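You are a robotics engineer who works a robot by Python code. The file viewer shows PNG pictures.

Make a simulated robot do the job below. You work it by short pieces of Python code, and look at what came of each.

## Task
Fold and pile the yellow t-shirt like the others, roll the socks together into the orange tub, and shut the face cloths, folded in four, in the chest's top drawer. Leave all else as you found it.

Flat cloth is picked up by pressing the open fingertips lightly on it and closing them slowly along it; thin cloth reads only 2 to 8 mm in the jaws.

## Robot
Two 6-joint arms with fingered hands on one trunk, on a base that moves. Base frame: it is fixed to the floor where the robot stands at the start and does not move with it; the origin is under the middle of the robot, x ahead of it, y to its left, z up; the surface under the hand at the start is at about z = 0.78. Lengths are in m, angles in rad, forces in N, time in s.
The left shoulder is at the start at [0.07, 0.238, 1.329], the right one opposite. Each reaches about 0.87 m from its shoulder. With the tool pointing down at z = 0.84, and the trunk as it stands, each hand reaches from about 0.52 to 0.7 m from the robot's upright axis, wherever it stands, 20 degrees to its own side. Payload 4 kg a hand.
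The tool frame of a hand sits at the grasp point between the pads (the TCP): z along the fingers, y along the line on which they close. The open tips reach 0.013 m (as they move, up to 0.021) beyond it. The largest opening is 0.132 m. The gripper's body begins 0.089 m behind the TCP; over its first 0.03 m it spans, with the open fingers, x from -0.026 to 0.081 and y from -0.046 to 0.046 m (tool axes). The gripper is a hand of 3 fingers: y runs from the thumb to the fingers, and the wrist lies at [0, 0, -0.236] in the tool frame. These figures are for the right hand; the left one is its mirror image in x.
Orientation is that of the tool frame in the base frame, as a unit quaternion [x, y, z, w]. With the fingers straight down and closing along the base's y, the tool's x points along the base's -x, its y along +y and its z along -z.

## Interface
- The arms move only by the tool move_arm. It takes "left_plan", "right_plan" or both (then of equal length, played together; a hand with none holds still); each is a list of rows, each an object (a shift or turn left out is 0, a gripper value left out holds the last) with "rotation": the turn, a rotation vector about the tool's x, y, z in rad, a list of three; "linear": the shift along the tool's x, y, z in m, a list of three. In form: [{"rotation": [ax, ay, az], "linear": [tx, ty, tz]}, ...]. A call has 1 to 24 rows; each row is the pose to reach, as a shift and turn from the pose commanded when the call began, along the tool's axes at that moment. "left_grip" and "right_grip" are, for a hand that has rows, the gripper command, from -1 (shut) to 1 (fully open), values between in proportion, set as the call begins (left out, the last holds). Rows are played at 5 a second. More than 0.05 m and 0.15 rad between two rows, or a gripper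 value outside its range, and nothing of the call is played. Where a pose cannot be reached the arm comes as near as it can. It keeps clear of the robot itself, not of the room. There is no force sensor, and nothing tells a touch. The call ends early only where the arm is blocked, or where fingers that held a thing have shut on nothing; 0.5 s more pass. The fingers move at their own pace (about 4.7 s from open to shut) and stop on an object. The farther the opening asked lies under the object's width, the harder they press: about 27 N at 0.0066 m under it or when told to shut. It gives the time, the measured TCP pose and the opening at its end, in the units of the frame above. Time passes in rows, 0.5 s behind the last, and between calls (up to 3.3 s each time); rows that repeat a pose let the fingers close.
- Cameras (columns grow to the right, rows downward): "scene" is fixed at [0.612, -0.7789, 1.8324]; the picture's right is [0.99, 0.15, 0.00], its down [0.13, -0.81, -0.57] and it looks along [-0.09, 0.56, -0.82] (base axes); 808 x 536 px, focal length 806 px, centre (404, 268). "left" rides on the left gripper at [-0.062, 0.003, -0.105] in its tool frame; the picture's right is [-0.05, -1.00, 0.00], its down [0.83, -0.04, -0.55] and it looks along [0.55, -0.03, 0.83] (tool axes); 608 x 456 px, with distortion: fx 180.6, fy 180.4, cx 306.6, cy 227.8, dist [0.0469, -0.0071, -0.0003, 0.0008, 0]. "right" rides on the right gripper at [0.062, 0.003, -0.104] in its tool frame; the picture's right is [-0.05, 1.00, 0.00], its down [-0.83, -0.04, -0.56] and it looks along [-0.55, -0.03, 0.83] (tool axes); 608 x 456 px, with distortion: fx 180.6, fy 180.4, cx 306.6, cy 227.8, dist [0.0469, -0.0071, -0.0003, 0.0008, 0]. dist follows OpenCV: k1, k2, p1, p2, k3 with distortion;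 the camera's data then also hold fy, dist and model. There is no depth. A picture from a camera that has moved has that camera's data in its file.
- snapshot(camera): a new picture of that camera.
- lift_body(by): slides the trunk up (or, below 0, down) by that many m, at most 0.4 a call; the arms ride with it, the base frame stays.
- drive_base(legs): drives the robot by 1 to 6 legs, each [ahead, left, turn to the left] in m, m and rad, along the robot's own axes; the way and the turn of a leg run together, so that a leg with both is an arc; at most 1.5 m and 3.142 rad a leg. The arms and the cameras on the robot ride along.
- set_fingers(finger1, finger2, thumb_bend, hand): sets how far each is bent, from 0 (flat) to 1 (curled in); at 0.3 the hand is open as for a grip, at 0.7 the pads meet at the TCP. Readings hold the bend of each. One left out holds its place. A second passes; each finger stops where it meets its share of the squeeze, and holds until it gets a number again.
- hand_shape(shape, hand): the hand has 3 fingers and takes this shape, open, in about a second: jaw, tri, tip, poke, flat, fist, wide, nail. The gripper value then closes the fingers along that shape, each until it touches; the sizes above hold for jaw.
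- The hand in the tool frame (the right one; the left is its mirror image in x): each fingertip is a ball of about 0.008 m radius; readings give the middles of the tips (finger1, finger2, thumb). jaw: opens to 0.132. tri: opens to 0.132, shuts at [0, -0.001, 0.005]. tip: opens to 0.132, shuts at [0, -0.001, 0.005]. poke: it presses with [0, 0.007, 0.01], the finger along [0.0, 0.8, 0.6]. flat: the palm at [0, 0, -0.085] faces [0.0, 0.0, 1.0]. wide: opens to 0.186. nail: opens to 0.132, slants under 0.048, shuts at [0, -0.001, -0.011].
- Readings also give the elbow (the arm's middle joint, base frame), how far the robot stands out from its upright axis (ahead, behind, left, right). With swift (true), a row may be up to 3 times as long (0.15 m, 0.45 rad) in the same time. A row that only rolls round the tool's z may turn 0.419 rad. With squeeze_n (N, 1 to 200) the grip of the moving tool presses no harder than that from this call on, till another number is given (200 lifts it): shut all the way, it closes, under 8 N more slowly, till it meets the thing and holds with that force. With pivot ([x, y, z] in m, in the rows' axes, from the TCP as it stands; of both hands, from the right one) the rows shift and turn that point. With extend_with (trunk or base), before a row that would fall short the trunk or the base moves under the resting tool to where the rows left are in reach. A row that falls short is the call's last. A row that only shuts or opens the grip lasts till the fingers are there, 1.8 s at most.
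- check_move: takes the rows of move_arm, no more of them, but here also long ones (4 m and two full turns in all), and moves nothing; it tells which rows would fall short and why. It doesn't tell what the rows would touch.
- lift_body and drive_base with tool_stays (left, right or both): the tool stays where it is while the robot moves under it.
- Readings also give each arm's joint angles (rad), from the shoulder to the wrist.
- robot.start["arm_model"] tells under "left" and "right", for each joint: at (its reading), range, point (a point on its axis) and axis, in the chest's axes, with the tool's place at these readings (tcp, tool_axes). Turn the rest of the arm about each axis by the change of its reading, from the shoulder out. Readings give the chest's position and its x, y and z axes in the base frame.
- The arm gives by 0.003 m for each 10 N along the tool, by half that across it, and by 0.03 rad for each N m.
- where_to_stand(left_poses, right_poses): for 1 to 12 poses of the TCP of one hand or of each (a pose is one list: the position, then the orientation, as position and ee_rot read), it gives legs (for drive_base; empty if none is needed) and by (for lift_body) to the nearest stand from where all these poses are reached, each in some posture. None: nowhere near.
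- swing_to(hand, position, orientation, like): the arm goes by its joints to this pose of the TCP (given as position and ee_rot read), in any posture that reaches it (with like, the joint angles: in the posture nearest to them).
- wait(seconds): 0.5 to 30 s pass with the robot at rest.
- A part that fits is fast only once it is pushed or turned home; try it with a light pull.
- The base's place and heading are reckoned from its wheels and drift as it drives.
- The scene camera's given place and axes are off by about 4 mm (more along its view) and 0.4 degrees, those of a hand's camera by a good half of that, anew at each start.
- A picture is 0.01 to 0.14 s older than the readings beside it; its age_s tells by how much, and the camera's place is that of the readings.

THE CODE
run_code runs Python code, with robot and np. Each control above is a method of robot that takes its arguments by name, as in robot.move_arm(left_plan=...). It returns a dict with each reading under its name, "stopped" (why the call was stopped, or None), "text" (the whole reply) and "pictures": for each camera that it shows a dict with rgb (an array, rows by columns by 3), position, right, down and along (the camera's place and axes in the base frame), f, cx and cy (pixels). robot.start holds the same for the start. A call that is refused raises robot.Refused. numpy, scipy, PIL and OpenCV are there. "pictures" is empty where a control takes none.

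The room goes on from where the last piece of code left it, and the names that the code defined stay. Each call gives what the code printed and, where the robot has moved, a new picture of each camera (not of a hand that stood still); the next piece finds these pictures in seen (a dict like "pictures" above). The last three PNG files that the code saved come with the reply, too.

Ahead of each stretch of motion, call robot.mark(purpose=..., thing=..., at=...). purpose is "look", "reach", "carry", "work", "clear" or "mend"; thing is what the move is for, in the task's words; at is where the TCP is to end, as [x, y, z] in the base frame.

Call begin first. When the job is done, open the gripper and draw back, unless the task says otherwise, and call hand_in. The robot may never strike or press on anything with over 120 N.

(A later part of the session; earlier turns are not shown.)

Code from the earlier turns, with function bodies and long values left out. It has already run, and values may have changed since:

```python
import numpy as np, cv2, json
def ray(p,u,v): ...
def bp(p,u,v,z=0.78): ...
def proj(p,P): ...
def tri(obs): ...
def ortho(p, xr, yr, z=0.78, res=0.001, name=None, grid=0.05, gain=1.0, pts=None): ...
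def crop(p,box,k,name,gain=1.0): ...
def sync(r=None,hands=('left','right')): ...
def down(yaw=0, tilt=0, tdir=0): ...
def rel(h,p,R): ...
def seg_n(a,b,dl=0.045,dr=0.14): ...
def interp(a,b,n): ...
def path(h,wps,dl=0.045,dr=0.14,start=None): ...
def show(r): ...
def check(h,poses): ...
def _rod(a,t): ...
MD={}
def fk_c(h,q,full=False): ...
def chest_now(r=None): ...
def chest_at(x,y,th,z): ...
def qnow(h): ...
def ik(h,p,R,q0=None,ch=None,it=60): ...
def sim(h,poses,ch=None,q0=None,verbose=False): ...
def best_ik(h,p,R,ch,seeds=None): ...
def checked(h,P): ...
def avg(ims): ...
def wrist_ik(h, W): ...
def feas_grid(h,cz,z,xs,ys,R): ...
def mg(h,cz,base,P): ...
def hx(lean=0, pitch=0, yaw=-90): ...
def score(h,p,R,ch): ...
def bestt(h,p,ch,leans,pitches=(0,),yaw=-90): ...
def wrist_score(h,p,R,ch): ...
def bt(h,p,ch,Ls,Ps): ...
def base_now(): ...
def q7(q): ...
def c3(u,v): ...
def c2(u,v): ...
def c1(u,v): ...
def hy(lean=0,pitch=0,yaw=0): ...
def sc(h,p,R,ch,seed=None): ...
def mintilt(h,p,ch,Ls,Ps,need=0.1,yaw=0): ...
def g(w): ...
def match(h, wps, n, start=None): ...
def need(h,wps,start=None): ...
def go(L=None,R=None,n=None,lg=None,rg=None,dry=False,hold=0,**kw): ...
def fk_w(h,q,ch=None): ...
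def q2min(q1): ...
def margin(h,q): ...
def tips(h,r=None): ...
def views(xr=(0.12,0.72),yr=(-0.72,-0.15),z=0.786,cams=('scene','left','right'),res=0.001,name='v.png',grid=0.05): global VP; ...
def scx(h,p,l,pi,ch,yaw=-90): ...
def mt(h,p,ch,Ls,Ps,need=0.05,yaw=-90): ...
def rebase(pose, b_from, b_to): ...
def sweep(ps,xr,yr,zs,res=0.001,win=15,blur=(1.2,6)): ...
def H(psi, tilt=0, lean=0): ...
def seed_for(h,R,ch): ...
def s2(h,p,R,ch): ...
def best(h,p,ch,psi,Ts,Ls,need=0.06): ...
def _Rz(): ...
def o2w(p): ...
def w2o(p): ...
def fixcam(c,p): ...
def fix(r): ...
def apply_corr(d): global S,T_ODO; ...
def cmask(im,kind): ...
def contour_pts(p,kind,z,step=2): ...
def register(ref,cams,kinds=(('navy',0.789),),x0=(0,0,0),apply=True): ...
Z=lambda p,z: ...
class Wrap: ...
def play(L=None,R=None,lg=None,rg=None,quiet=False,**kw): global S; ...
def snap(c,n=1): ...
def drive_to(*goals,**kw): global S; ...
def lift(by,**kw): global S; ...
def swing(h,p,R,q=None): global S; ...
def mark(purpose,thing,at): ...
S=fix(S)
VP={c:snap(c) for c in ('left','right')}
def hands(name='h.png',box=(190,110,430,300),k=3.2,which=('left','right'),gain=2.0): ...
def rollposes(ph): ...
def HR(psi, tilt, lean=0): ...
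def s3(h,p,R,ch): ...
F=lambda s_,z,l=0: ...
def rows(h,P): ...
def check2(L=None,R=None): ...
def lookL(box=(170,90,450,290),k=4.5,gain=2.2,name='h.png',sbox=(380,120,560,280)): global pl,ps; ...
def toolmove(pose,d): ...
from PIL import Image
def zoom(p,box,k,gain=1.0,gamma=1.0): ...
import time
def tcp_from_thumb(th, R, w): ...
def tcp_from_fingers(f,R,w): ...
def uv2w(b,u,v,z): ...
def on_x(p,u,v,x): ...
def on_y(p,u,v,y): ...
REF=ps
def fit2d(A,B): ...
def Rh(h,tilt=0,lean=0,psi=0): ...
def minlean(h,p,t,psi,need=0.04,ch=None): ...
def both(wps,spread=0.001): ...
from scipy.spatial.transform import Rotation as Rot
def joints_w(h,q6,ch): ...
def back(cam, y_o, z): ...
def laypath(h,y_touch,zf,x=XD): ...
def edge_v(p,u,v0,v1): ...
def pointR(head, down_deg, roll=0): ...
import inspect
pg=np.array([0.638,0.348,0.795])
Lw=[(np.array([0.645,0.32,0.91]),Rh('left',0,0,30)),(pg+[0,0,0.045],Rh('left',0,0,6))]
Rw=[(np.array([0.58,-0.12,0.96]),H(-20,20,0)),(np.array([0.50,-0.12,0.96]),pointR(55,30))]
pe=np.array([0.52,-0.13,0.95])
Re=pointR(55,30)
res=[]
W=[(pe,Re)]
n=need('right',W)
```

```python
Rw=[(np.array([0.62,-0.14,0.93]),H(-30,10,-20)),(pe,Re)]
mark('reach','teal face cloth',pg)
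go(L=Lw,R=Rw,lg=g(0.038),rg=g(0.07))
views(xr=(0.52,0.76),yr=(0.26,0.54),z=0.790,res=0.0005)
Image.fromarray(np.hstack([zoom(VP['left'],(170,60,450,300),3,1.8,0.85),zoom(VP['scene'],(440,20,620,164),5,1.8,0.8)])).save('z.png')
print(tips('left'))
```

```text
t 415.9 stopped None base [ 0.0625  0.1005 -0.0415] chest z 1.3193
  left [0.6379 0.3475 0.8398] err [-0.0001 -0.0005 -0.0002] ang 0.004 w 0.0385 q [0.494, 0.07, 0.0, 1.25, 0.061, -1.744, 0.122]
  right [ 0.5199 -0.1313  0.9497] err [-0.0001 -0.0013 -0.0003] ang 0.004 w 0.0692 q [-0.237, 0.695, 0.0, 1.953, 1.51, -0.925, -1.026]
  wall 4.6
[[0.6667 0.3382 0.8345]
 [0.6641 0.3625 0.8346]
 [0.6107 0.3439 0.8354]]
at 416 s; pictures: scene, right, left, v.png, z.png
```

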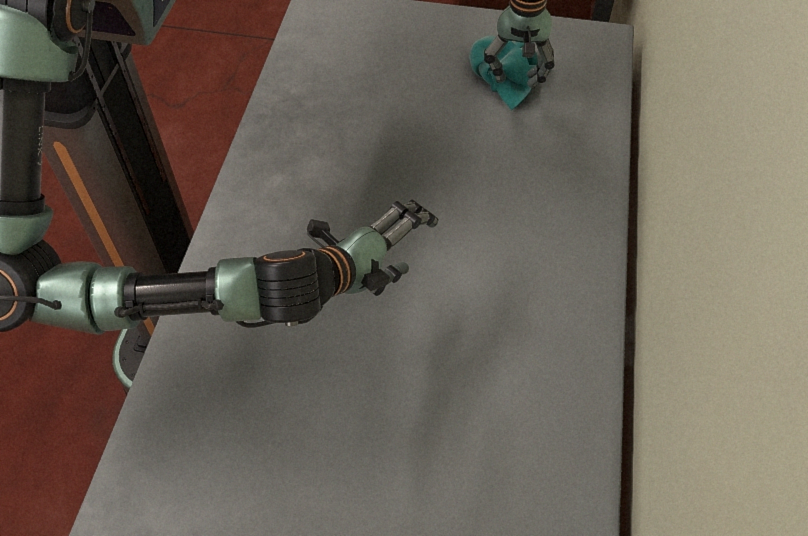

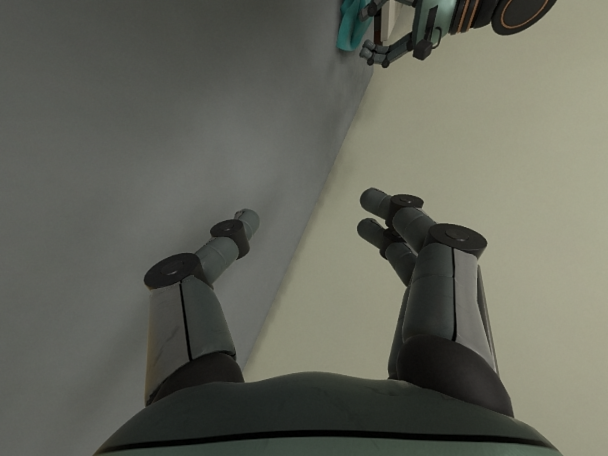

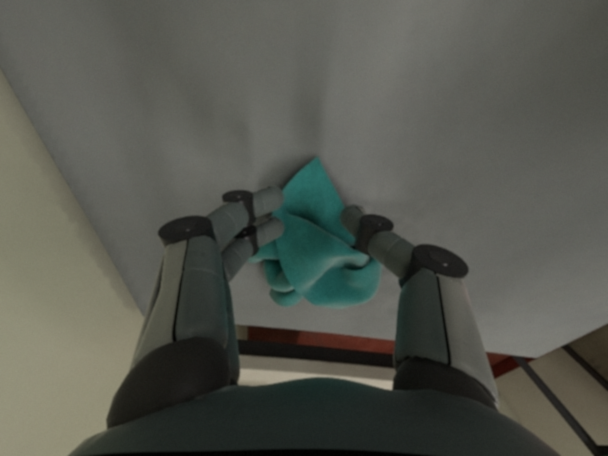

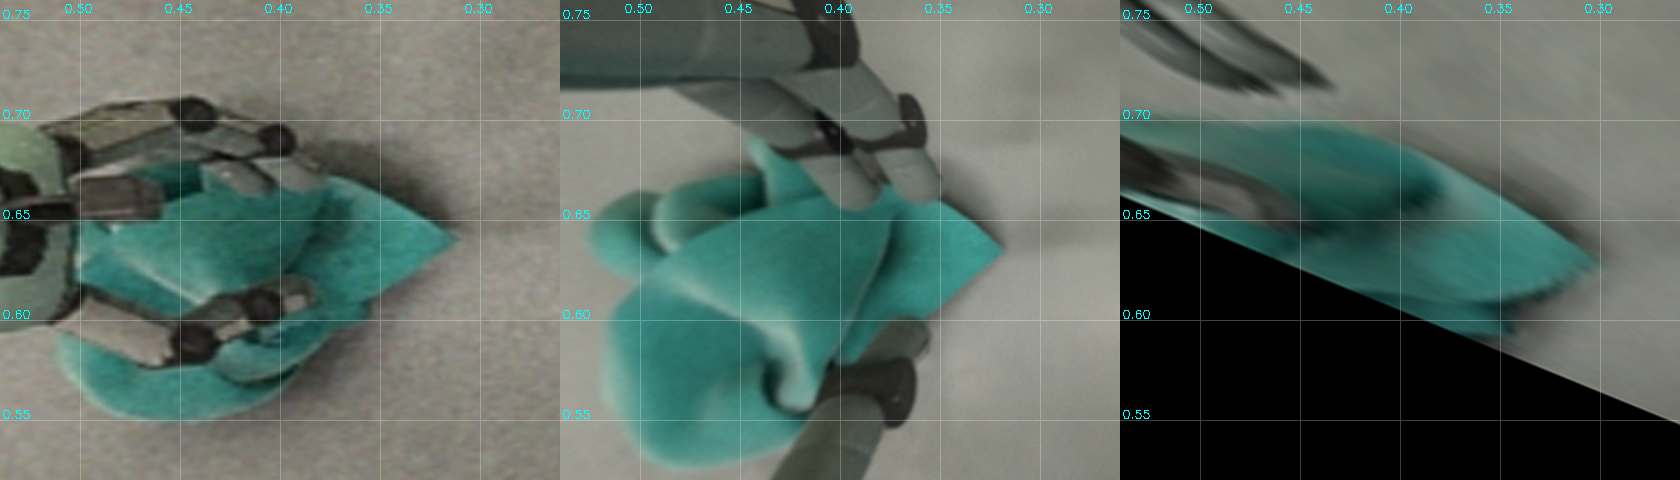

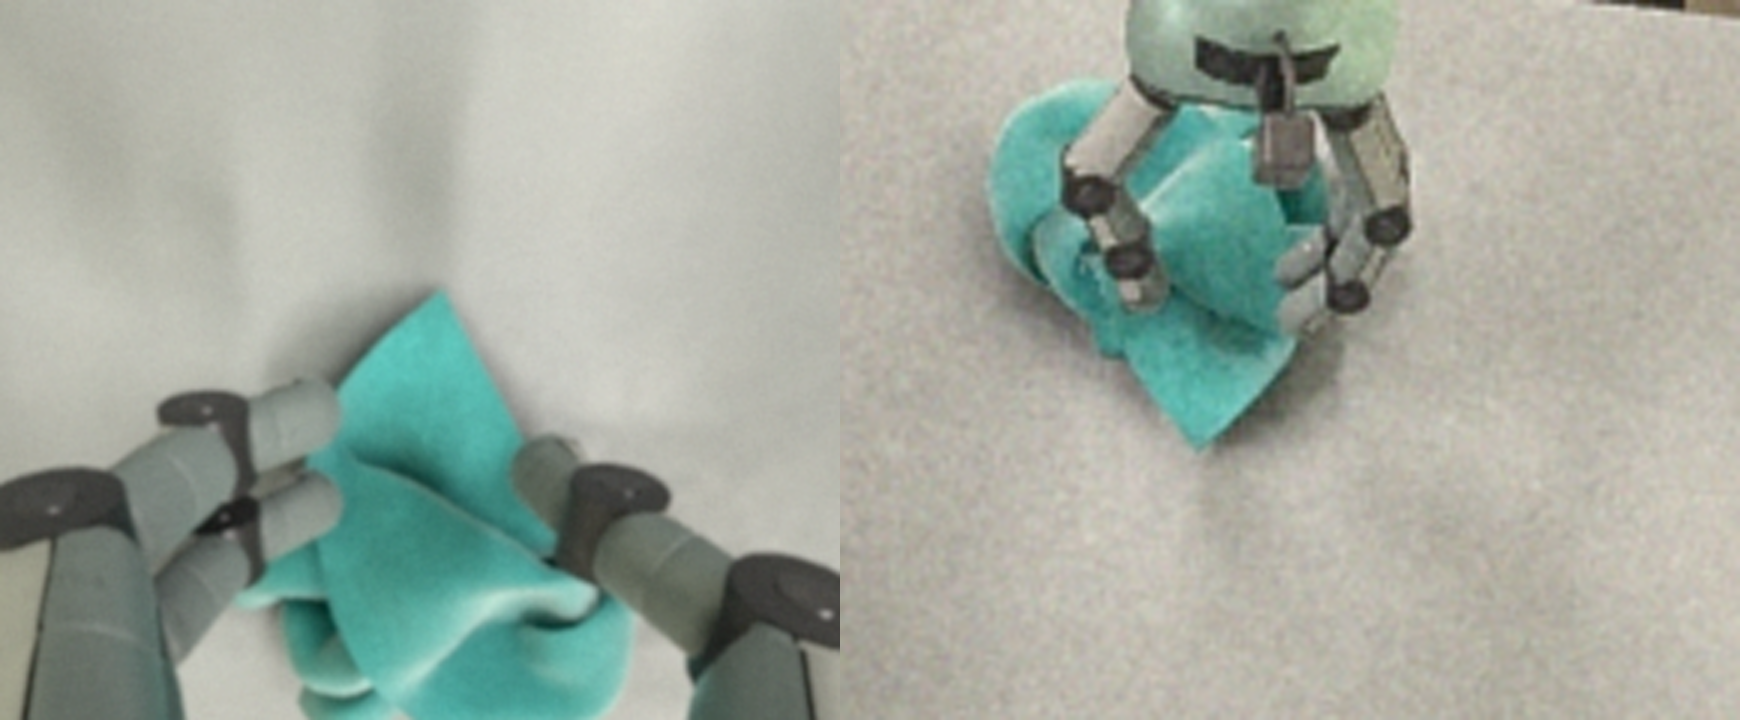

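```python
pg=np.array([0.636,0.348,0.7952]); Rg=Rh('left',0,0,4)
mark('reach','teal face cloth',pg)
go(L=[(pg+[0,0,0.012],Rg),(pg,Rg)],n=5,lg=g(0.035),quiet=True)
play(L=[(pg,Rg)]*8,lg=-1,squeeze_n=15)
lookL(sbox=(440,20,600,150))
print(tips('left'))
```

```text
t 420.6 stopped None base [ 0.0625  0.1005 -0.0415] chest z 1.3193
  left [0.6359 0.3476 0.7961] err [-0.0001 -0.0004  0.0009] ang 0.003 w 0.0 q [0.482, 0.066, 0.0, 1.131, 0.059, -1.607, 0.079]
  right [ 0.5195 -0.1309  0.9498] err [-0.0005 -0.0009 -0.0002] ang 0.004 w 0.0692 q [-0.237, 0.693, 0.0, 1.955, 1.508, -0.927, -1.023]
  wall 10.4
[[0.6414 0.3359 0.7904]
 [0.6402 0.3598 0.7898]
 [0.6279 0.3473 0.7913]]
at 421 s; pictures: scene, left, h.png
```

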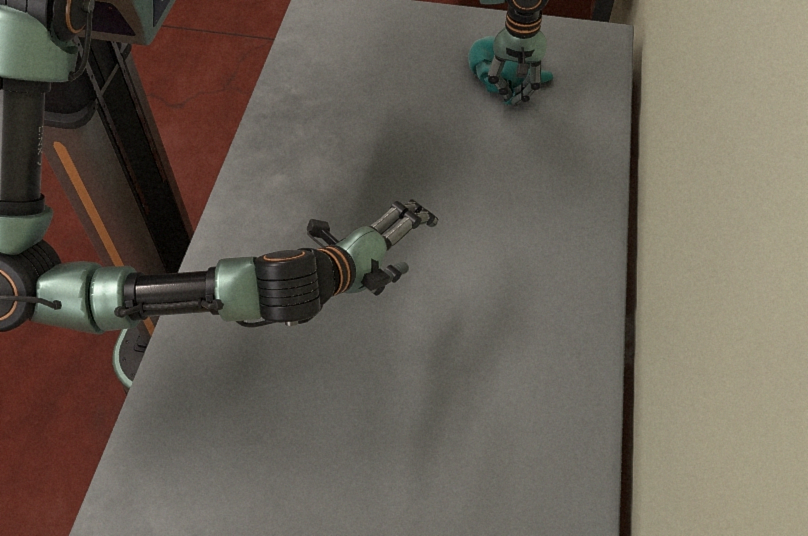

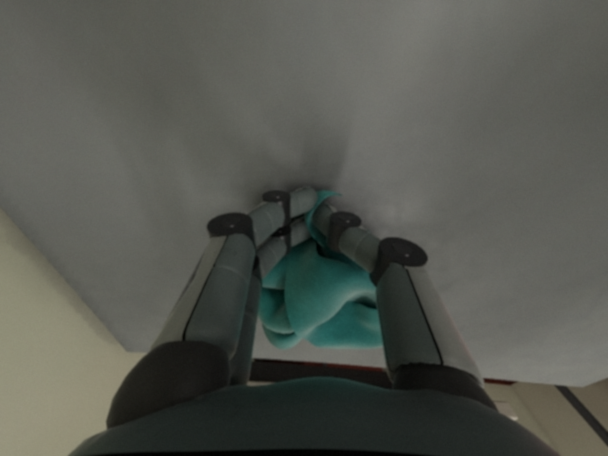

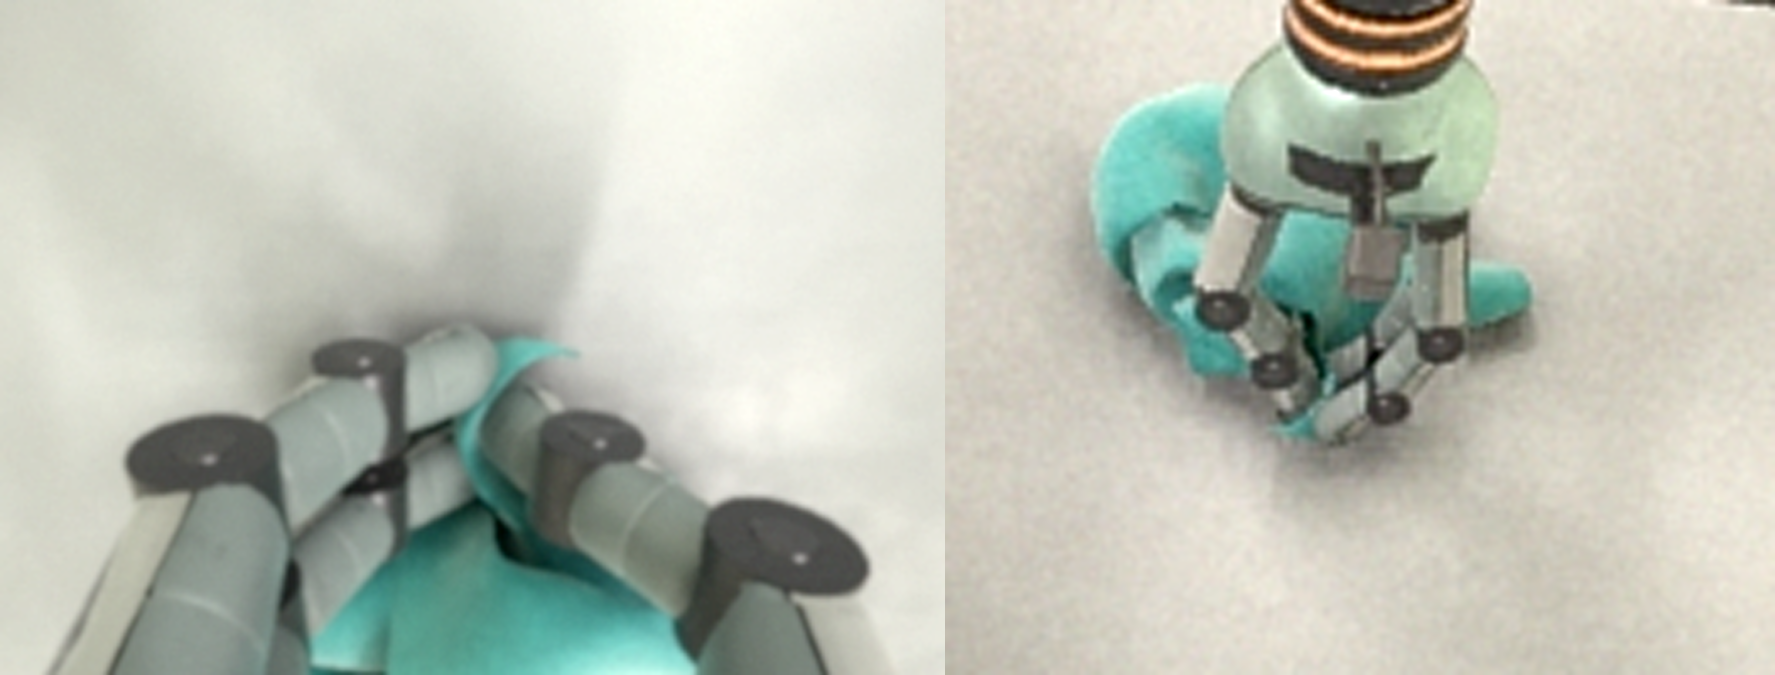

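```python
print({k:v for k,v in S.items() if k not in('pictures','text') and ('lift' in k or 'trunk' in k or 'body' in k or 'chest' in k)})
print(np.round(MD['left']['rng'],2))
ch=chest_now()
def dirR(h,head,down_deg,roll):
    # fingers toward heading; roll 0 thumb below; roll 90: thumb toward the robot's side (jaws level)
    return pointR(head,down_deg,roll)
for r_ in (-90,90): print(r_,np.round(pointR(-90,30,r_).as_matrix().T,2).tolist())
print(np.round(H(0,0,60).as_matrix().T,2).tolist())
for p in ([0.64,0.2,1.19],[0.64,0.12,1.19],[0.58,0.15,1.19],[0.66,0.22,1.08]):
    print(p)
    for hd in (-90,-70,-50):
        print('  ',hd,[ (dn,s3('left',np.array(p),pointR(hd,dn,-90),ch),s3('left',np.array(p),pointR(hd,dn,90),ch)) for dn in (0,15,30,45)])
```

```text
{'trunk travel left (down, up)': [-0.765, 0.175], 'chest position': array([0.0647, 0.0992, 1.3193]), 'chest axes': array([[ 0.9993, -0.0382, -0.0019],
       [ 0.0382,  0.9993,  0.0007],
       [ 0.0019, -0.0007,  1.    ]])}
[[-1.15  2.97]
 [-0.4   2.57]
 [ 0.03  2.51]
 [-2.86  2.86]
 [-2.01  2.01]
 [-3.    3.  ]]
-90 [[0.0, 0.5, -0.87], [1.0, -0.0, 0.0], [0.0, -0.87, -0.5]]
90 [[0.0, -0.5, 0.87], [-1.0, -0.0, 0.0], [0.0, -0.87, -0.5]]
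[[-0.0, 0.5, -0.87], [1.0, 0.0, 0.0], [0.0, -0.87, -0.5]]
[0.64, 0.2, 1.19]
   -90 [(0, 0.42, 0.29), (15, 0.29, 0.29), (30, 0.11, 0.11), (45, -0.41, -0.41)]
   -70 [(0, 0.54, 0.46), (15, 0.57, 0.57), (30, 0.32, 0.32), (45, -0.01, -0.01)]
   -50 [(0, 0.43, 0.43), (15, 0.39, 0.39), (30, 0.38, 0.38), (45, 0.01, 0.01)]
[0.64, 0.12, 1.19]
   -90 [(0, 0.35, 0.33), (15, 0.31, 0.31), (30, 0.11, 0.11), (45, -0.38, -0.38)]
   -70 [(0, 0.26, 0.26), (15, 0.27, 0.27), (30, 0.23, 0.23), (45, -0.16, -0.16)]
   -50 [(0, 0.05, 0.05), (15, 0.01, 0.01), (30, -0.02, -0.02), (45, -0.07, -0.07)]
[0.58, 0.15, 1.19]
   -90 [(0, 0.41, 0.42), (15, 0.33, 0.33), (30, 0.09, 0.09), (45, -0.72, -0.72)]
   -70 [(0, 0.41, 0.41), (15, 0.39, 0.39), (30, 0.22, 0.22), (45, -0.54, -0.54)]
   -50 [(0, 0.22, 0.22), (15, 0.16, 0.16), (30, 0.05, 0.05), (45, -0.68, -0.68)]
[0.66, 0.22, 1.08]
   -90 [(0, 0.33, -0.2), (15, 0.3, 0.09), (30, 0.2, 0.2), (45, 0.05, 0.05)]
   -70 [(0, 0.48, 0.09), (15, 0.52, 0.35), (30, 0.48, 0.48), (45, 0.21, 0.21)]
   -50 [(0, 0.46, 0.27), (15, 0.47, 0.47), (30, 0.39, 0.39), (45, 0.3, 0.3)]
at 421 s; pictures: none, as the robot has not moved
```

```python
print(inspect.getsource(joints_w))
W=[(np.array([0.636,0.352,0.86]),H(4,2,6)),(np.array([0.638,0.33,1.03]),pointR(-72,48,-90)),(np.array([0.64,0.24,1.17]),pointR(-74,26,-90)),(np.array([0.64,0.13,1.20]),pointR(-76,20,-90))]
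P_=match('left',W,18); print(sim('left',P_))
q=qnow('left')
for p,R in P_[::2]+[P_[-1]]:
    q,e=ik('left',p,R,q); J=joints_w('left',q); print(np.round(p,3),np.round(J[2],2),np.round(J[4],2))
go(L=W,n=18,dry=True)
```

```text
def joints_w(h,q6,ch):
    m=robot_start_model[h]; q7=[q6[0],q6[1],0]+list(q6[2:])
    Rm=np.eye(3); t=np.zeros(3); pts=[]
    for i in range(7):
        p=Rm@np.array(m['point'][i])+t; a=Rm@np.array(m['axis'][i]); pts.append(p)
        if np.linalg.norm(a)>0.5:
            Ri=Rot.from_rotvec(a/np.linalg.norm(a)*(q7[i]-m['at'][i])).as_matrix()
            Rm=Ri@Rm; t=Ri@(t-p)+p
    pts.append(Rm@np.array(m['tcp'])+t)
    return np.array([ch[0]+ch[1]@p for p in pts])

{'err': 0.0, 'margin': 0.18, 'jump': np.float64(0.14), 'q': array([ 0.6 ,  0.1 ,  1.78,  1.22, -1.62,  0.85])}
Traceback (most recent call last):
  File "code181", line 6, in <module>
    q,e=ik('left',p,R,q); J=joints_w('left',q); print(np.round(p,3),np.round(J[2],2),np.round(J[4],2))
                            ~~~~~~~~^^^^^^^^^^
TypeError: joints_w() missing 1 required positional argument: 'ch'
at 421 s; pictures: none, as the robot has not moved
```

```python
q=qnow('left')
for p,R in P_[::2]+[P_[-1]]:
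    q,e=ik('left',p,R,q); J=joints_w('left',q,ch); print(np.round(p,3),np.round(J[3],2),np.round(J[5],2),np.round(q,2))
go(L=W,n=18,dry=True)
```

```text
[0.636 0.35  0.827] [0.31 0.36 1.05] [0.63 0.36 1.06] [ 0.47  0.1   1.23  0.14 -1.68  0.08]
[0.636 0.349 0.883] [0.31 0.39 1.05] [0.62 0.39 1.11] [ 0.47  0.19  1.39  0.36 -1.8   0.15]
[0.637 0.343 0.931] [0.31 0.42 1.06] [0.61 0.43 1.15] [ 0.47  0.29  1.48  0.64 -1.83  0.3 ]
[0.637 0.337 0.979] [0.31 0.45 1.07] [0.6  0.45 1.18] [ 0.47  0.39  1.55  0.92 -1.8   0.45]
[0.638 0.33  1.027] [0.3  0.48 1.08] [0.59 0.48 1.2 ] [ 0.46  0.49  1.6   1.17 -1.71  0.58]
[0.639 0.298 1.08 ] [0.31 0.48 1.08] [0.59 0.47 1.23] [ 0.49  0.49  1.66  1.31 -1.67  0.67]
[0.639 0.264 1.133] [0.32 0.47 1.09] [0.58 0.46 1.26] [ 0.53  0.47  1.71  1.41 -1.62  0.75]
[0.64  0.221 1.175] [0.33 0.45 1.08] [0.58 0.43 1.27] [ 0.56  0.38  1.75  1.42 -1.59  0.82]
[0.64  0.16  1.192] [0.34 0.39 1.07] [0.58 0.37 1.28] [ 0.59  0.19  1.78  1.29 -1.61  0.85]
[0.64 0.13 1.2 ] [0.35 0.36 1.07] [0.59 0.35 1.28] [ 0.6   0.1   1.78  1.22 -1.62  0.85]
rows 18 ok True {'err': 0.0, 'margin': 0.18, 'jump': np.float64(0.14), 'q': array([ 0.6 ,  0.1 ,  1.78,  1.22, -1.62,  0.85])}
at 421 s; pictures: scene
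```

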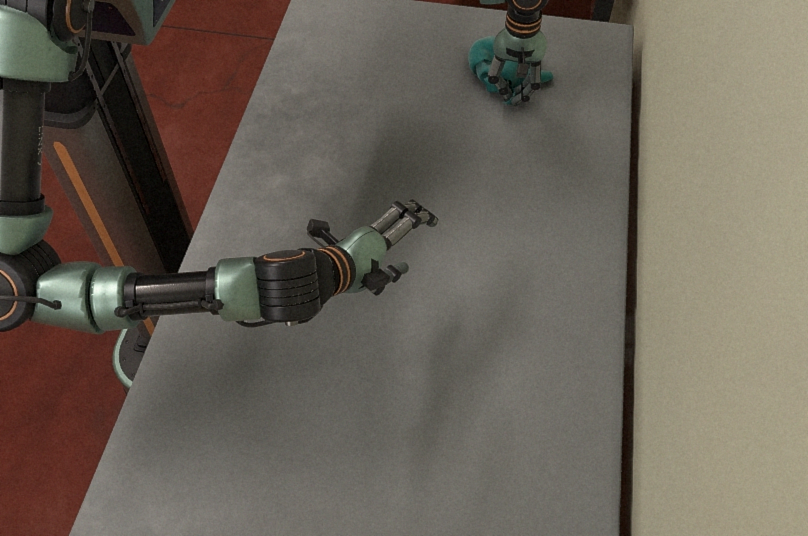

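```python
mark('carry','teal face cloth',W[-1][0])
go(L=W,n=20)
VP={c:snap(c,2) for c in ('scene','left','right')}
Image.fromarray(np.hstack([zoom(VP['scene'],(440,0,640,200),4,1.8,0.8),zoom(VP['right'],(200,0,600,200),4,1.8,0.85)])).save('z.png')
```

```text
t 425.2 stopped None base [ 0.0625  0.1005 -0.0415] chest z 1.3193
  left [0.6395 0.1298 1.2008] err [-0.0005 -0.0002  0.0008] ang 0.003 w 0.0 q [0.597, 0.099, 0.0, 1.796, 1.225, -1.623, 0.862]
  right [ 0.5196 -0.1308  0.9499] err [-0.0004 -0.0008 -0.0001] ang 0.004 w 0.0692 q [-0.239, 0.695, 0.0, 1.955, 1.508, -0.925, -1.023]
  wall 15.5
at 426 s; pictures: scene, left
```

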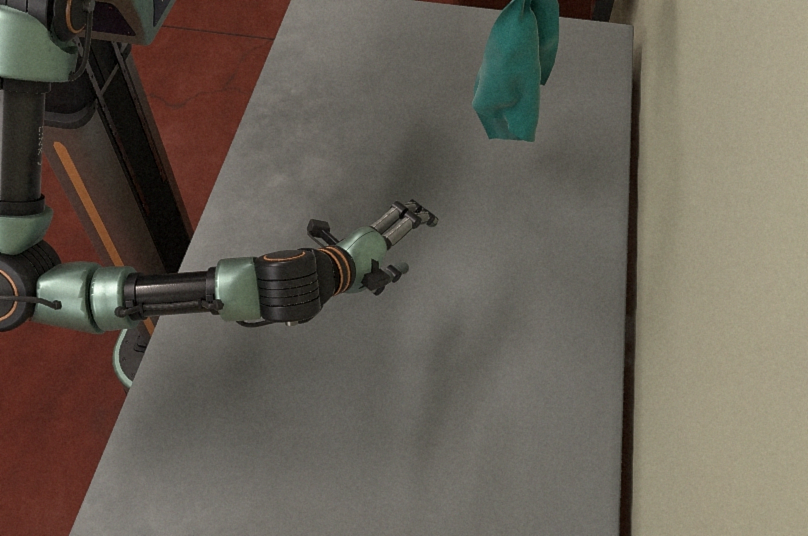

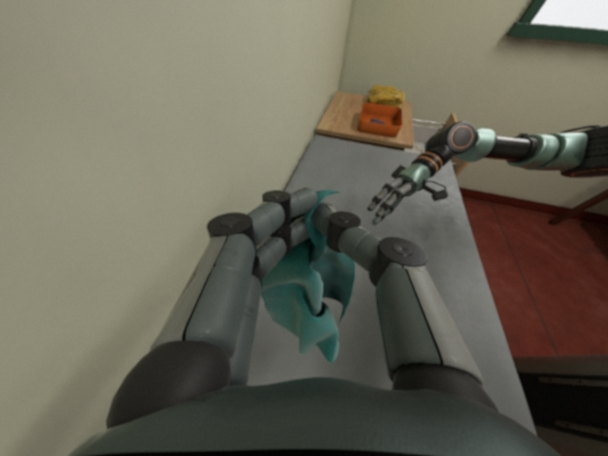

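```python
VP={c:snap(c,3) for c in ('scene','left','right')}
Image.fromarray(np.hstack([zoom(VP['scene'],(440,0,600,160),5,1.8,0.8),zoom(VP['left'],(230,170,390,370),4,1.8,0.85)])).save('z.png')
Image.fromarray(zoom(VP['right'],(0,0,608,456),2,1.6,0.85)).save('h.png')
```

```text
at 430 s; pictures: z.png, h.png
```

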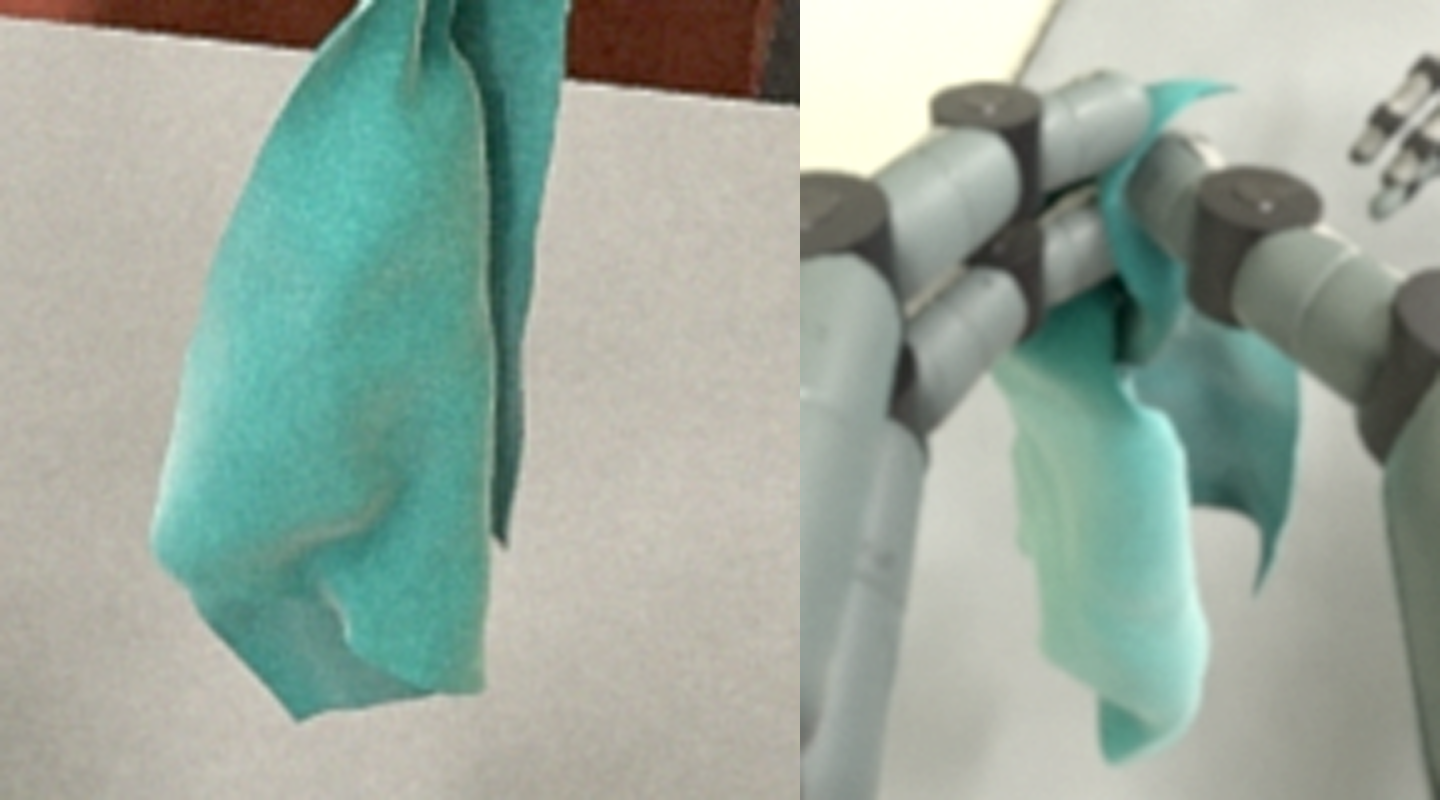

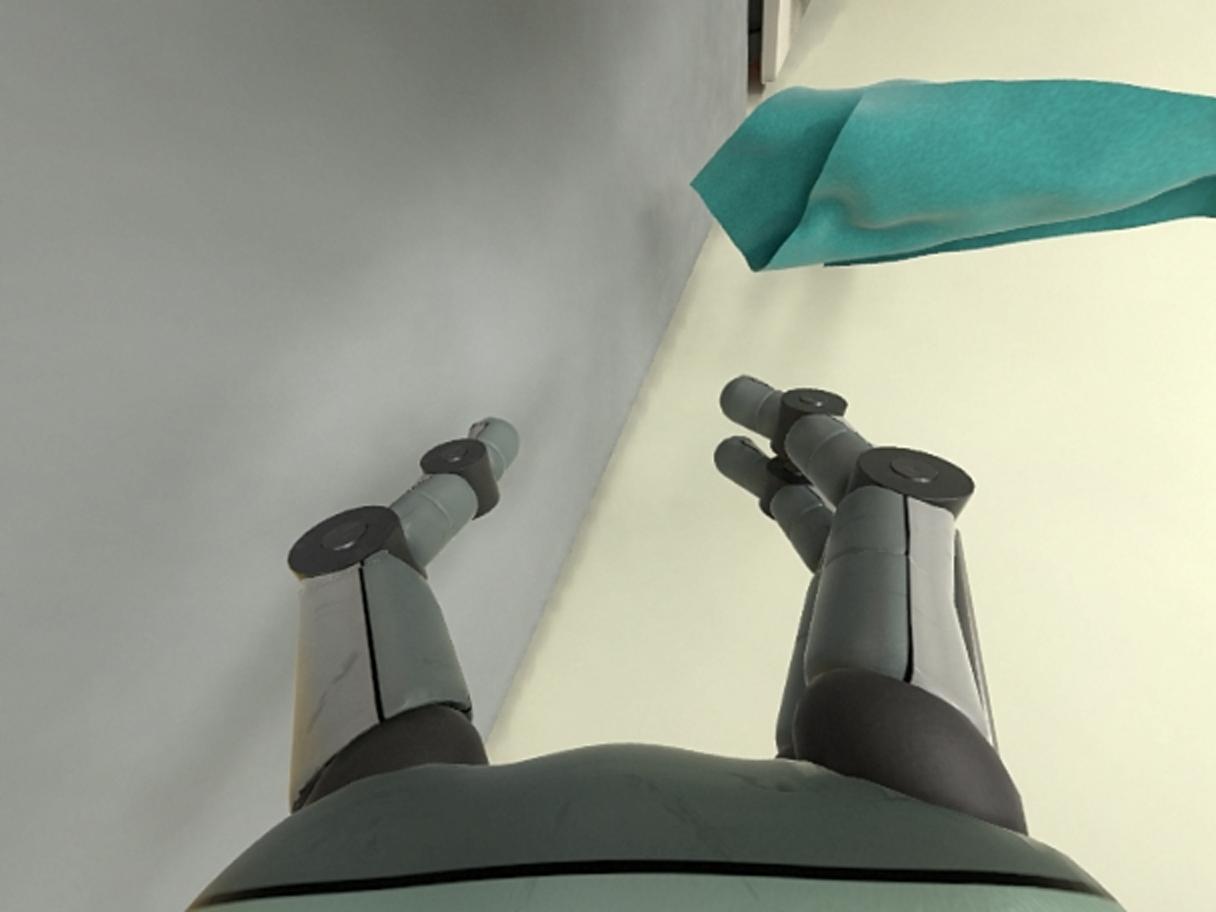

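```python
ps,pr,pl=VP['scene'],VP['right'],VP['left']
G0=np.array(S['left_position'])
for nm,a,b in (('A',(499.4,143.8),(345.3,91.8)),('B',(536.4,138),(378.3,135.2)),('C',(540.6,109),(411.3,132.8))):
    X,e=tri([(ps,*a),(pr,*b)]); print(nm,np.round(X,3),np.round(e,4),'dist',np.round(np.linalg.norm(X-G0),3),'left px',np.round(proj(pl,X),1), 'zoom',np.round((proj(pl,X)-[230,170])*4+[800,0]))
Image.fromarray(np.rot90(zoom(pr,(330,20,608,160),5,1.7,0.85))).save('h.png')
```

```text
A [0.626 0.154 0.863] [0.0001 0.0001] dist 0.339 left px [302.6 331.4] zoom [1091.  646.]
B [0.679 0.112 0.93 ] [0.0017 0.0017] dist 0.275 left px [283.1 294.4] zoom [1012.  498.]
C [0.679 0.119 0.982] [0.0003 0.0003] dist 0.223 left px [280.3 289.4] zoom [1001.  478.]
at 430 s; pictures: h.png
```

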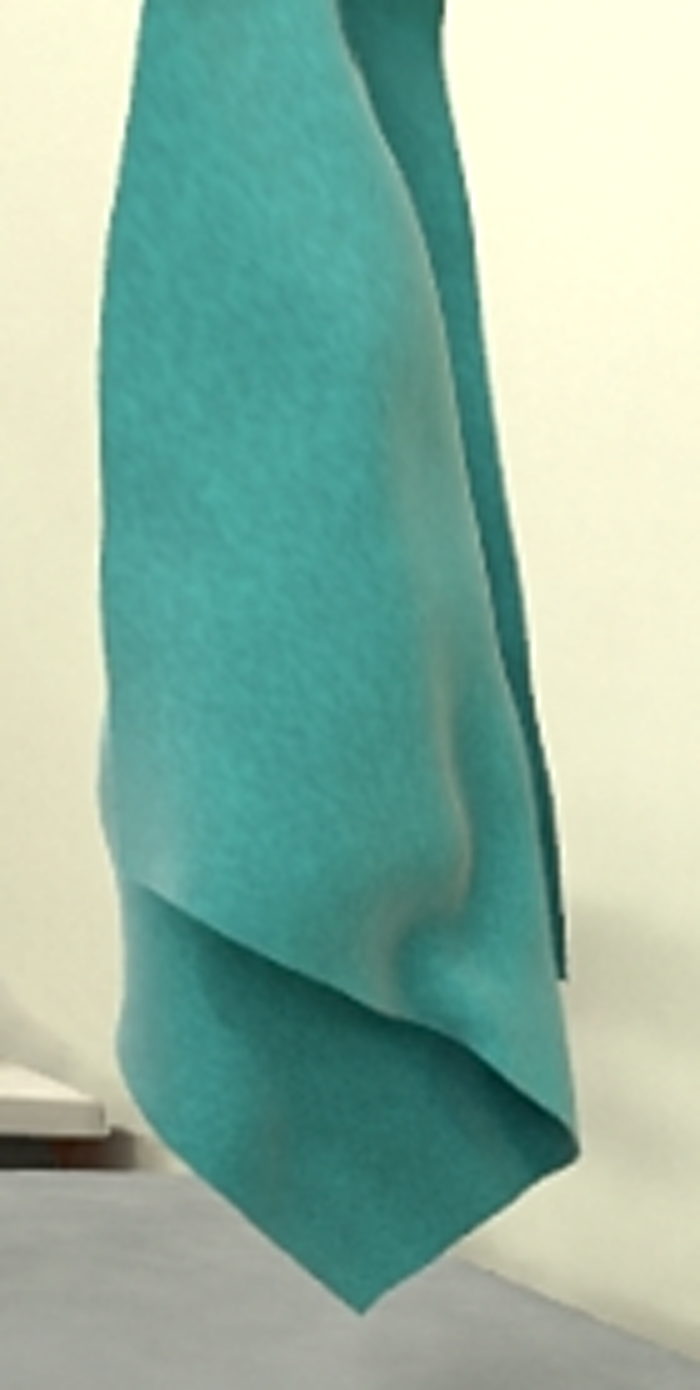

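```python
for nm,uv in (('tip1',(344.25,319.25)),('tip2',(307.5,361.25))):
    o,d=ray(pl,*uv)
    for D in (0.22,0.24,0.26):
        ts=np.linspace(0.1,0.6,500); X=o+ts[:,None]*d; i=np.argmin(abs(np.linalg.norm(X-G0,axis=1)-D)); X=X[i]
        print(nm,D,np.round(X,3),'scene zoom',np.round((proj(ps,X)-[440,0])*5),'right',np.round(proj(pr,X)*2))
print(np.round(pl['position'],3))
Image.fromarray(np.hstack([ortho(pl,(0.52,0.76),(0.02,0.30),z=0.96,res=0.0004,gain=1.8),ortho(pl,(0.52,0.76),(0.02,0.30),z=1.10,res=0.0004,gain=1.8)])).save('z.png')
```

```text
tip1 0.22 [0.569 0.137 0.992] scene zoom [146. 438.] right [888.  74.]
tip1 0.24 [0.565 0.133 0.972] scene zoom [127. 497.] right [846.  79.]
tip1 0.26 [0.562 0.128 0.953] scene zoom [111. 552.] right [808.  85.]
tip2 0.22 [0.61  0.2   0.994] scene zoom [300. 307.] right [891.  90.]
tip2 0.24 [0.609 0.2   0.973] scene zoom [290. 360.] right [856.  96.]
tip2 0.26 [0.608 0.199 0.952] scene zoom [281. 412.] right [823. 101.]
[0.624 0.205 1.294]
at 430 s; pictures: z.png
```

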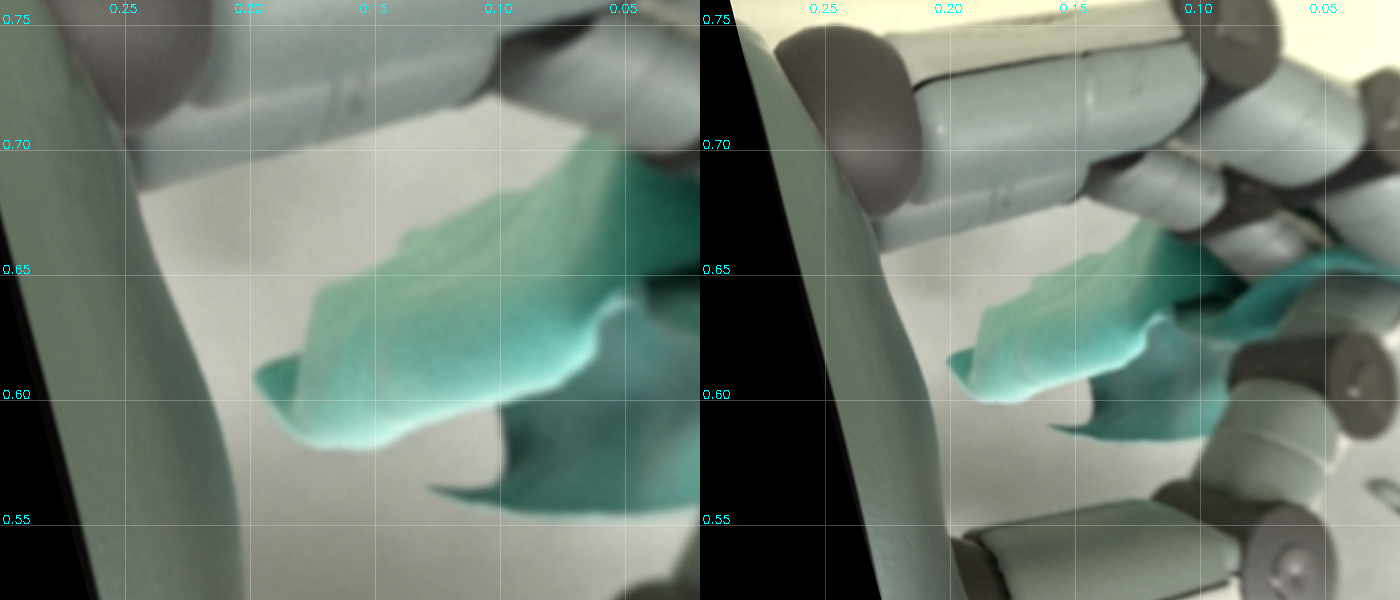

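```python
ch=chest_now(); out=[]
rel0=np.array([-0.058,-0.022,-0.225])
for zg in (1.20,1.15):
  for xg in (0.66,0.70,0.74):
    for yg in (0.12,0.16,0.20,0.24):
        G=np.array([xg,yg,zg])
        phis=[ph for ph in range(10,80,5) if s3('left',G,pointR(-76+ph,20,-90),ch)>0.05]
        if not phis: continue
        ph=max(phis); P=G+Rot.from_euler('z',ph,degrees=True).apply(rel0)
        for hR in range(10,85,5):
            Rr=pointR(hR,5,90); d=Rr.apply([0,0,1])
            if s3('right',P,Rr,ch)>0.05 and s3('right',P-0.06*d,Rr,ch)>0.03:
                out.append((ph-hR,ph,hR,G.round(2).tolist(),P.round(3).tolist())); break
out.sort(key=lambda t:-t[0])
for o in out[:14]: print(o)
```

```text
(-10, 60, 70, [0.74, 0.24, 1.2], [0.73, 0.179, 0.975])
(-15, 50, 65, [0.74, 0.2, 1.2], [0.72, 0.141, 0.975])
(-15, 50, 65, [0.74, 0.2, 1.15], [0.72, 0.141, 0.925])
(-20, 40, 60, [0.74, 0.16, 1.2], [0.71, 0.106, 0.975])
(-20, 55, 75, [0.7, 0.24, 1.15], [0.685, 0.18, 0.925])
(-20, 40, 60, [0.74, 0.16, 1.15], [0.71, 0.106, 0.925])
(-25, 55, 80, [0.7, 0.24, 1.2], [0.685, 0.18, 0.975])
(-25, 30, 55, [0.74, 0.12, 1.2], [0.701, 0.072, 0.975])
(-25, 45, 70, [0.7, 0.2, 1.15], [0.675, 0.143, 0.925])
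(-25, 30, 55, [0.74, 0.12, 1.15], [0.701, 0.072, 0.925])
(-30, 25, 55, [0.66, 0.12, 1.2], [0.617, 0.076, 0.975])
(-30, 25, 55, [0.7, 0.12, 1.2], [0.657, 0.076, 0.975])
(-30, 45, 75, [0.7, 0.2, 1.2], [0.675, 0.143, 0.975])
(-30, 25, 55, [0.7, 0.12, 1.15], [0.657, 0.076, 0.925])
at 430 s; pictures: none, as the robot has not moved
```

```python
b=base_now(); out=[]
t0=time.time()
for cz in (1.16,1.24,1.32):
  ch=chest_at(b[0],b[1],b[2],cz)
  for zg in (1.20,):
   for xg in (0.70,0.76):
    for yg in (0.10,0.18,0.26):
        G=np.array([xg,yg,zg])
        ph=None
        for p_ in range(75,5,-5):
            if s3('left',G,pointR(-76+p_,20,-90),ch)>0.05: ph=p_; break
        if ph is None: continue
        P=G+Rot.from_euler('z',ph,degrees=True).apply(rel0)
        for dn in (-10,10,30):
          for hR in range(20,85,5):
            Rr=pointR(hR,dn,90); d=Rr.apply([0,0,1])
            if s3('right',P,Rr,ch)>0.04 and s3('right',P-0.05*d,Rr,ch)>0.02:
                out.append((ph-hR,ph,hR,dn,cz,G.round(2).tolist(),P.round(3).tolist())); break
out.sort(key=lambda t:-t[0])
for o in out[:20]: print(o)
print(time.time()-t0)
```

```text
(5, 75, 70, -10, 1.16, [0.76, 0.26, 1.2], [0.766, 0.198, 0.975])
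(5, 70, 65, -10, 1.24, [0.76, 0.26, 1.2], [0.761, 0.198, 0.975])
(0, 75, 75, 10, 1.16, [0.76, 0.26, 1.2], [0.766, 0.198, 0.975])
(0, 75, 75, 30, 1.16, [0.76, 0.26, 1.2], [0.766, 0.198, 0.975])
(0, 70, 70, 10, 1.24, [0.76, 0.26, 1.2], [0.761, 0.198, 0.975])
(-5, 55, 60, -10, 1.16, [0.76, 0.18, 1.2], [0.745, 0.12, 0.975])
(-5, 55, 60, 10, 1.16, [0.76, 0.18, 1.2], [0.745, 0.12, 0.975])
(-5, 70, 75, 30, 1.24, [0.76, 0.26, 1.2], [0.761, 0.198, 0.975])
(-5, 50, 55, -10, 1.32, [0.76, 0.18, 1.2], [0.74, 0.121, 0.975])
(-10, 35, 45, 10, 1.16, [0.76, 0.1, 1.2], [0.725, 0.049, 0.975])
(-10, 55, 65, 30, 1.16, [0.76, 0.18, 1.2], [0.745, 0.12, 0.975])
(-10, 35, 45, -10, 1.24, [0.76, 0.1, 1.2], [0.725, 0.049, 0.975])
(-10, 50, 60, -10, 1.24, [0.76, 0.18, 1.2], [0.74, 0.121, 0.975])
(-10, 50, 60, 10, 1.32, [0.76, 0.18, 1.2], [0.74, 0.121, 0.975])
(-15, 35, 50, -10, 1.16, [0.76, 0.1, 1.2], [0.725, 0.049, 0.975])
(-15, 35, 50, 30, 1.16, [0.76, 0.1, 1.2], [0.725, 0.049, 0.975])
(-15, 65, 80, -10, 1.24, [0.7, 0.26, 1.2], [0.695, 0.198, 0.975])
(-15, 35, 50, 10, 1.24, [0.76, 0.1, 1.2], [0.725, 0.049, 0.975])
(-15, 35, 50, 30, 1.24, [0.76, 0.1, 1.2], [0.725, 0.049, 0.975])
(-15, 50, 65, 10, 1.24, [0.76, 0.18, 1.2], [0.74, 0.121, 0.975])
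7.252754211425781
at 430 s; pictures: none, as the robot has not moved
```

```python
ch=chest_now(); out=[]
for xg in (0.74,0.77):
  for yg in (0.14,0.17,0.20,0.23):
    for pl_ in (10,20,30):
        G=np.array([xg,yg,1.20]); ph=None
        for p_ in range(76,20,-2):
            if s3('left',G,pointR(-76+p_,pl_,-90),ch)>0.04: ph=p_; break
        if ph is None: continue
        P=G+Rot.from_euler('z',ph,degrees=True).apply(rel0)
        for dn in (0,):
          for hR in range(40,85,2):
            Rr=pointR(hR,dn,90); d=Rr.apply([0,0,1])
            if s3('right',P,Rr,ch)>0.04 and s3('right',P-0.06*d,Rr,ch)>0.02:
                out.append((ph-hR,ph,hR,pl_,G.round(2).tolist(),P.round(3).tolist())); break
out.sort(key=lambda t:-t[0])
for o in out[:12]: print(o)
```

```text
(10, 66, 56, 30, [0.77, 0.23, 1.2], [0.767, 0.168, 0.975])
(6, 64, 58, 20, [0.77, 0.23, 1.2], [0.764, 0.168, 0.975])
(4, 58, 54, 30, [0.77, 0.2, 1.2], [0.758, 0.139, 0.975])
(4, 62, 58, 10, [0.77, 0.23, 1.2], [0.762, 0.168, 0.975])
(0, 56, 56, 20, [0.77, 0.2, 1.2], [0.756, 0.14, 0.975])
(-2, 62, 64, 30, [0.74, 0.23, 1.2], [0.732, 0.168, 0.975])
(-2, 50, 52, 20, [0.77, 0.17, 1.2], [0.75, 0.111, 0.975])
(-2, 50, 52, 30, [0.77, 0.17, 1.2], [0.75, 0.111, 0.975])
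(-2, 54, 56, 10, [0.77, 0.2, 1.2], [0.754, 0.14, 0.975])
(-4, 60, 64, 20, [0.74, 0.23, 1.2], [0.73, 0.169, 0.975])
(-4, 44, 48, 30, [0.77, 0.14, 1.2], [0.744, 0.084, 0.975])
(-4, 48, 52, 10, [0.77, 0.17, 1.2], [0.748, 0.112, 0.975])
at 430 s; pictures: none, as the robot has not moved
```

```python
G=np.array([0.765,0.21,1.20]); ph=59
P=G+Rot.from_euler('z',ph,degrees=True).apply(rel0); Rr=pointR(56,0,90); d=Rr.apply([0,0,1])
Lw=[(np.array([0.71,0.18,1.20]),pointR(-46,22,-90)),(G,pointR(-76+ph,24,-90))]
Rw=[(P-0.10*d,Rr)]
print(P, need('left',Lw),need('right',Rw))
n=max(need('left',Lw),need('right',Rw),16)
print(sim('left',match('left',Lw,n)),sim('right',match('right',Rw,n)))
q=qnow('right')
for p,R in match('right',Rw,n)[::3]+[Rw[-1]]:
    q,e=ik('right',p,R,q); J=joints_w('right',q,ch); print(np.round(p,3),np.round(J[3],2),np.round(J[5],2),np.round(q,2))
if check2(match('left',Lw,n),match('right',Rw,n)):
    mark('reach','teal face cloth',P)
    go(L=Lw,R=Rw,n=n,rg=g(0.06))
```

```text
[0.754 0.149 0.975] 8 12
{'err': 0.0, 'margin': 0.06, 'jump': np.float64(0.09), 'q': array([ 0.57, -0.18,  1.88,  0.08, -1.34,  1.35])} {'err': 0.0, 'margin': 0.1, 'jump': np.float64(0.09), 'q': array([ 0.32, -0.06,  1.18,  1.56, -1.  , -0.08])}
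[ 0.531 -0.118  0.952] [ 0.1  -0.32  1.06] [ 0.42 -0.29  1.06] [-0.17  0.61  1.9   1.48 -1.01 -0.95]
[ 0.565 -0.081  0.956] [ 0.14 -0.27  1.03] [ 0.46 -0.27  1.05] [-0.03  0.42  1.77  1.46 -1.13 -0.75]
[ 0.598 -0.044  0.961] [ 0.18 -0.23  1.01] [ 0.49 -0.24  1.03] [ 0.08  0.27  1.63  1.45 -1.17 -0.56]
[ 0.631 -0.007  0.966] [ 0.2  -0.19  1.01] [ 0.52 -0.21  1.01] [ 0.17  0.15  1.49  1.47 -1.15 -0.38]
[0.665 0.029 0.97 ] [ 0.23 -0.16  1.02] [ 0.55 -0.17  0.99] [ 0.25  0.04  1.34  1.5  -1.09 -0.22]
[0.698 0.066 0.975] [ 0.25 -0.13  1.03] [ 0.57 -0.13  0.97] [ 0.32 -0.06  1.18  1.56 -1.   -0.08]
[0.698 0.066 0.975] [ 0.25 -0.13  1.03] [ 0.57 -0.13  0.97] [ 0.32 -0.06  1.18  1.56 -1.   -0.08]
t 434.0 stopped None base [ 0.0625  0.1005 -0.0415] chest z 1.3193
  left [0.7641 0.2099 1.2001] err [-0.0009 -0.0001  0.0001] ang 0.001 w 0.0 q [0.569, -0.188, 0.0, 1.902, 0.079, -1.346, 1.346]
  right [0.6981 0.0654 0.975 ] err [ 0.     -0.0006  0.    ] ang 0.003 w 0.0596 q [0.312, -0.056, 0.0, 1.203, 1.557, -0.998, -0.07]
  wall 13.3
at 434 s; pictures: scene, right, left
```

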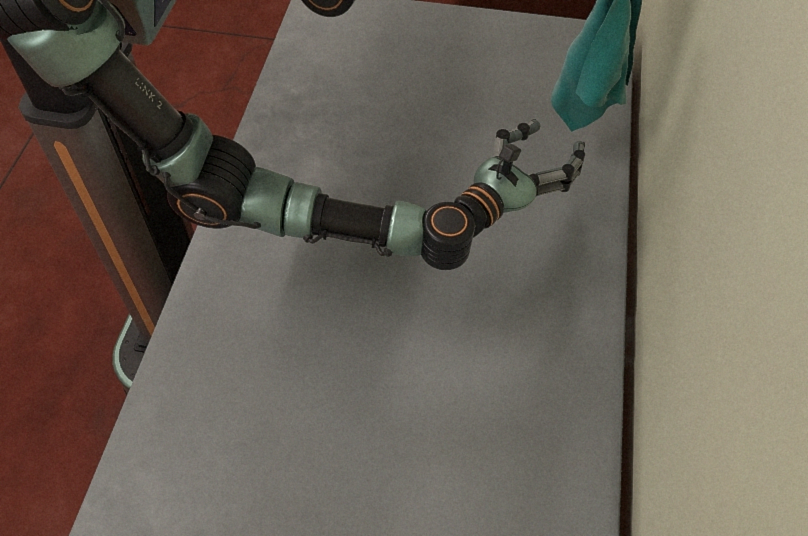

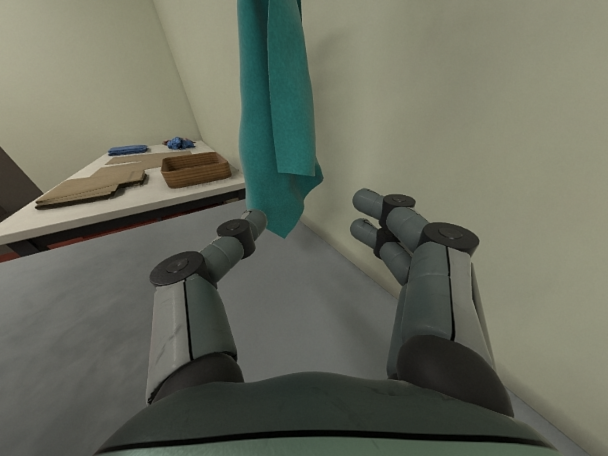

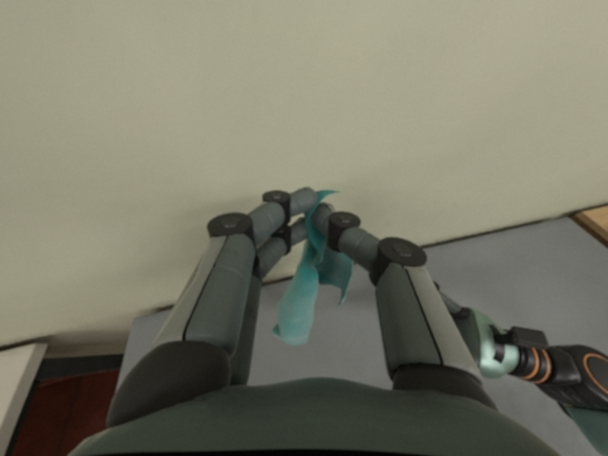

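```python
VP={c:snap(c,3) for c in ('scene','left','right')}
ps,pr,pl=VP['scene'],VP['right'],VP['left']
Image.fromarray(np.hstack([zoom(ps,(510,0,660,160),5,1.8,0.8),zoom(pl,(240,170,390,370),4,1.8,0.85)])).save('z.png')
Image.fromarray(zoom(pr,(200,0,420,260),4,1.8,0.85)).save('h.png')
```

```text
at 438 s; pictures: z.png, h.png
```

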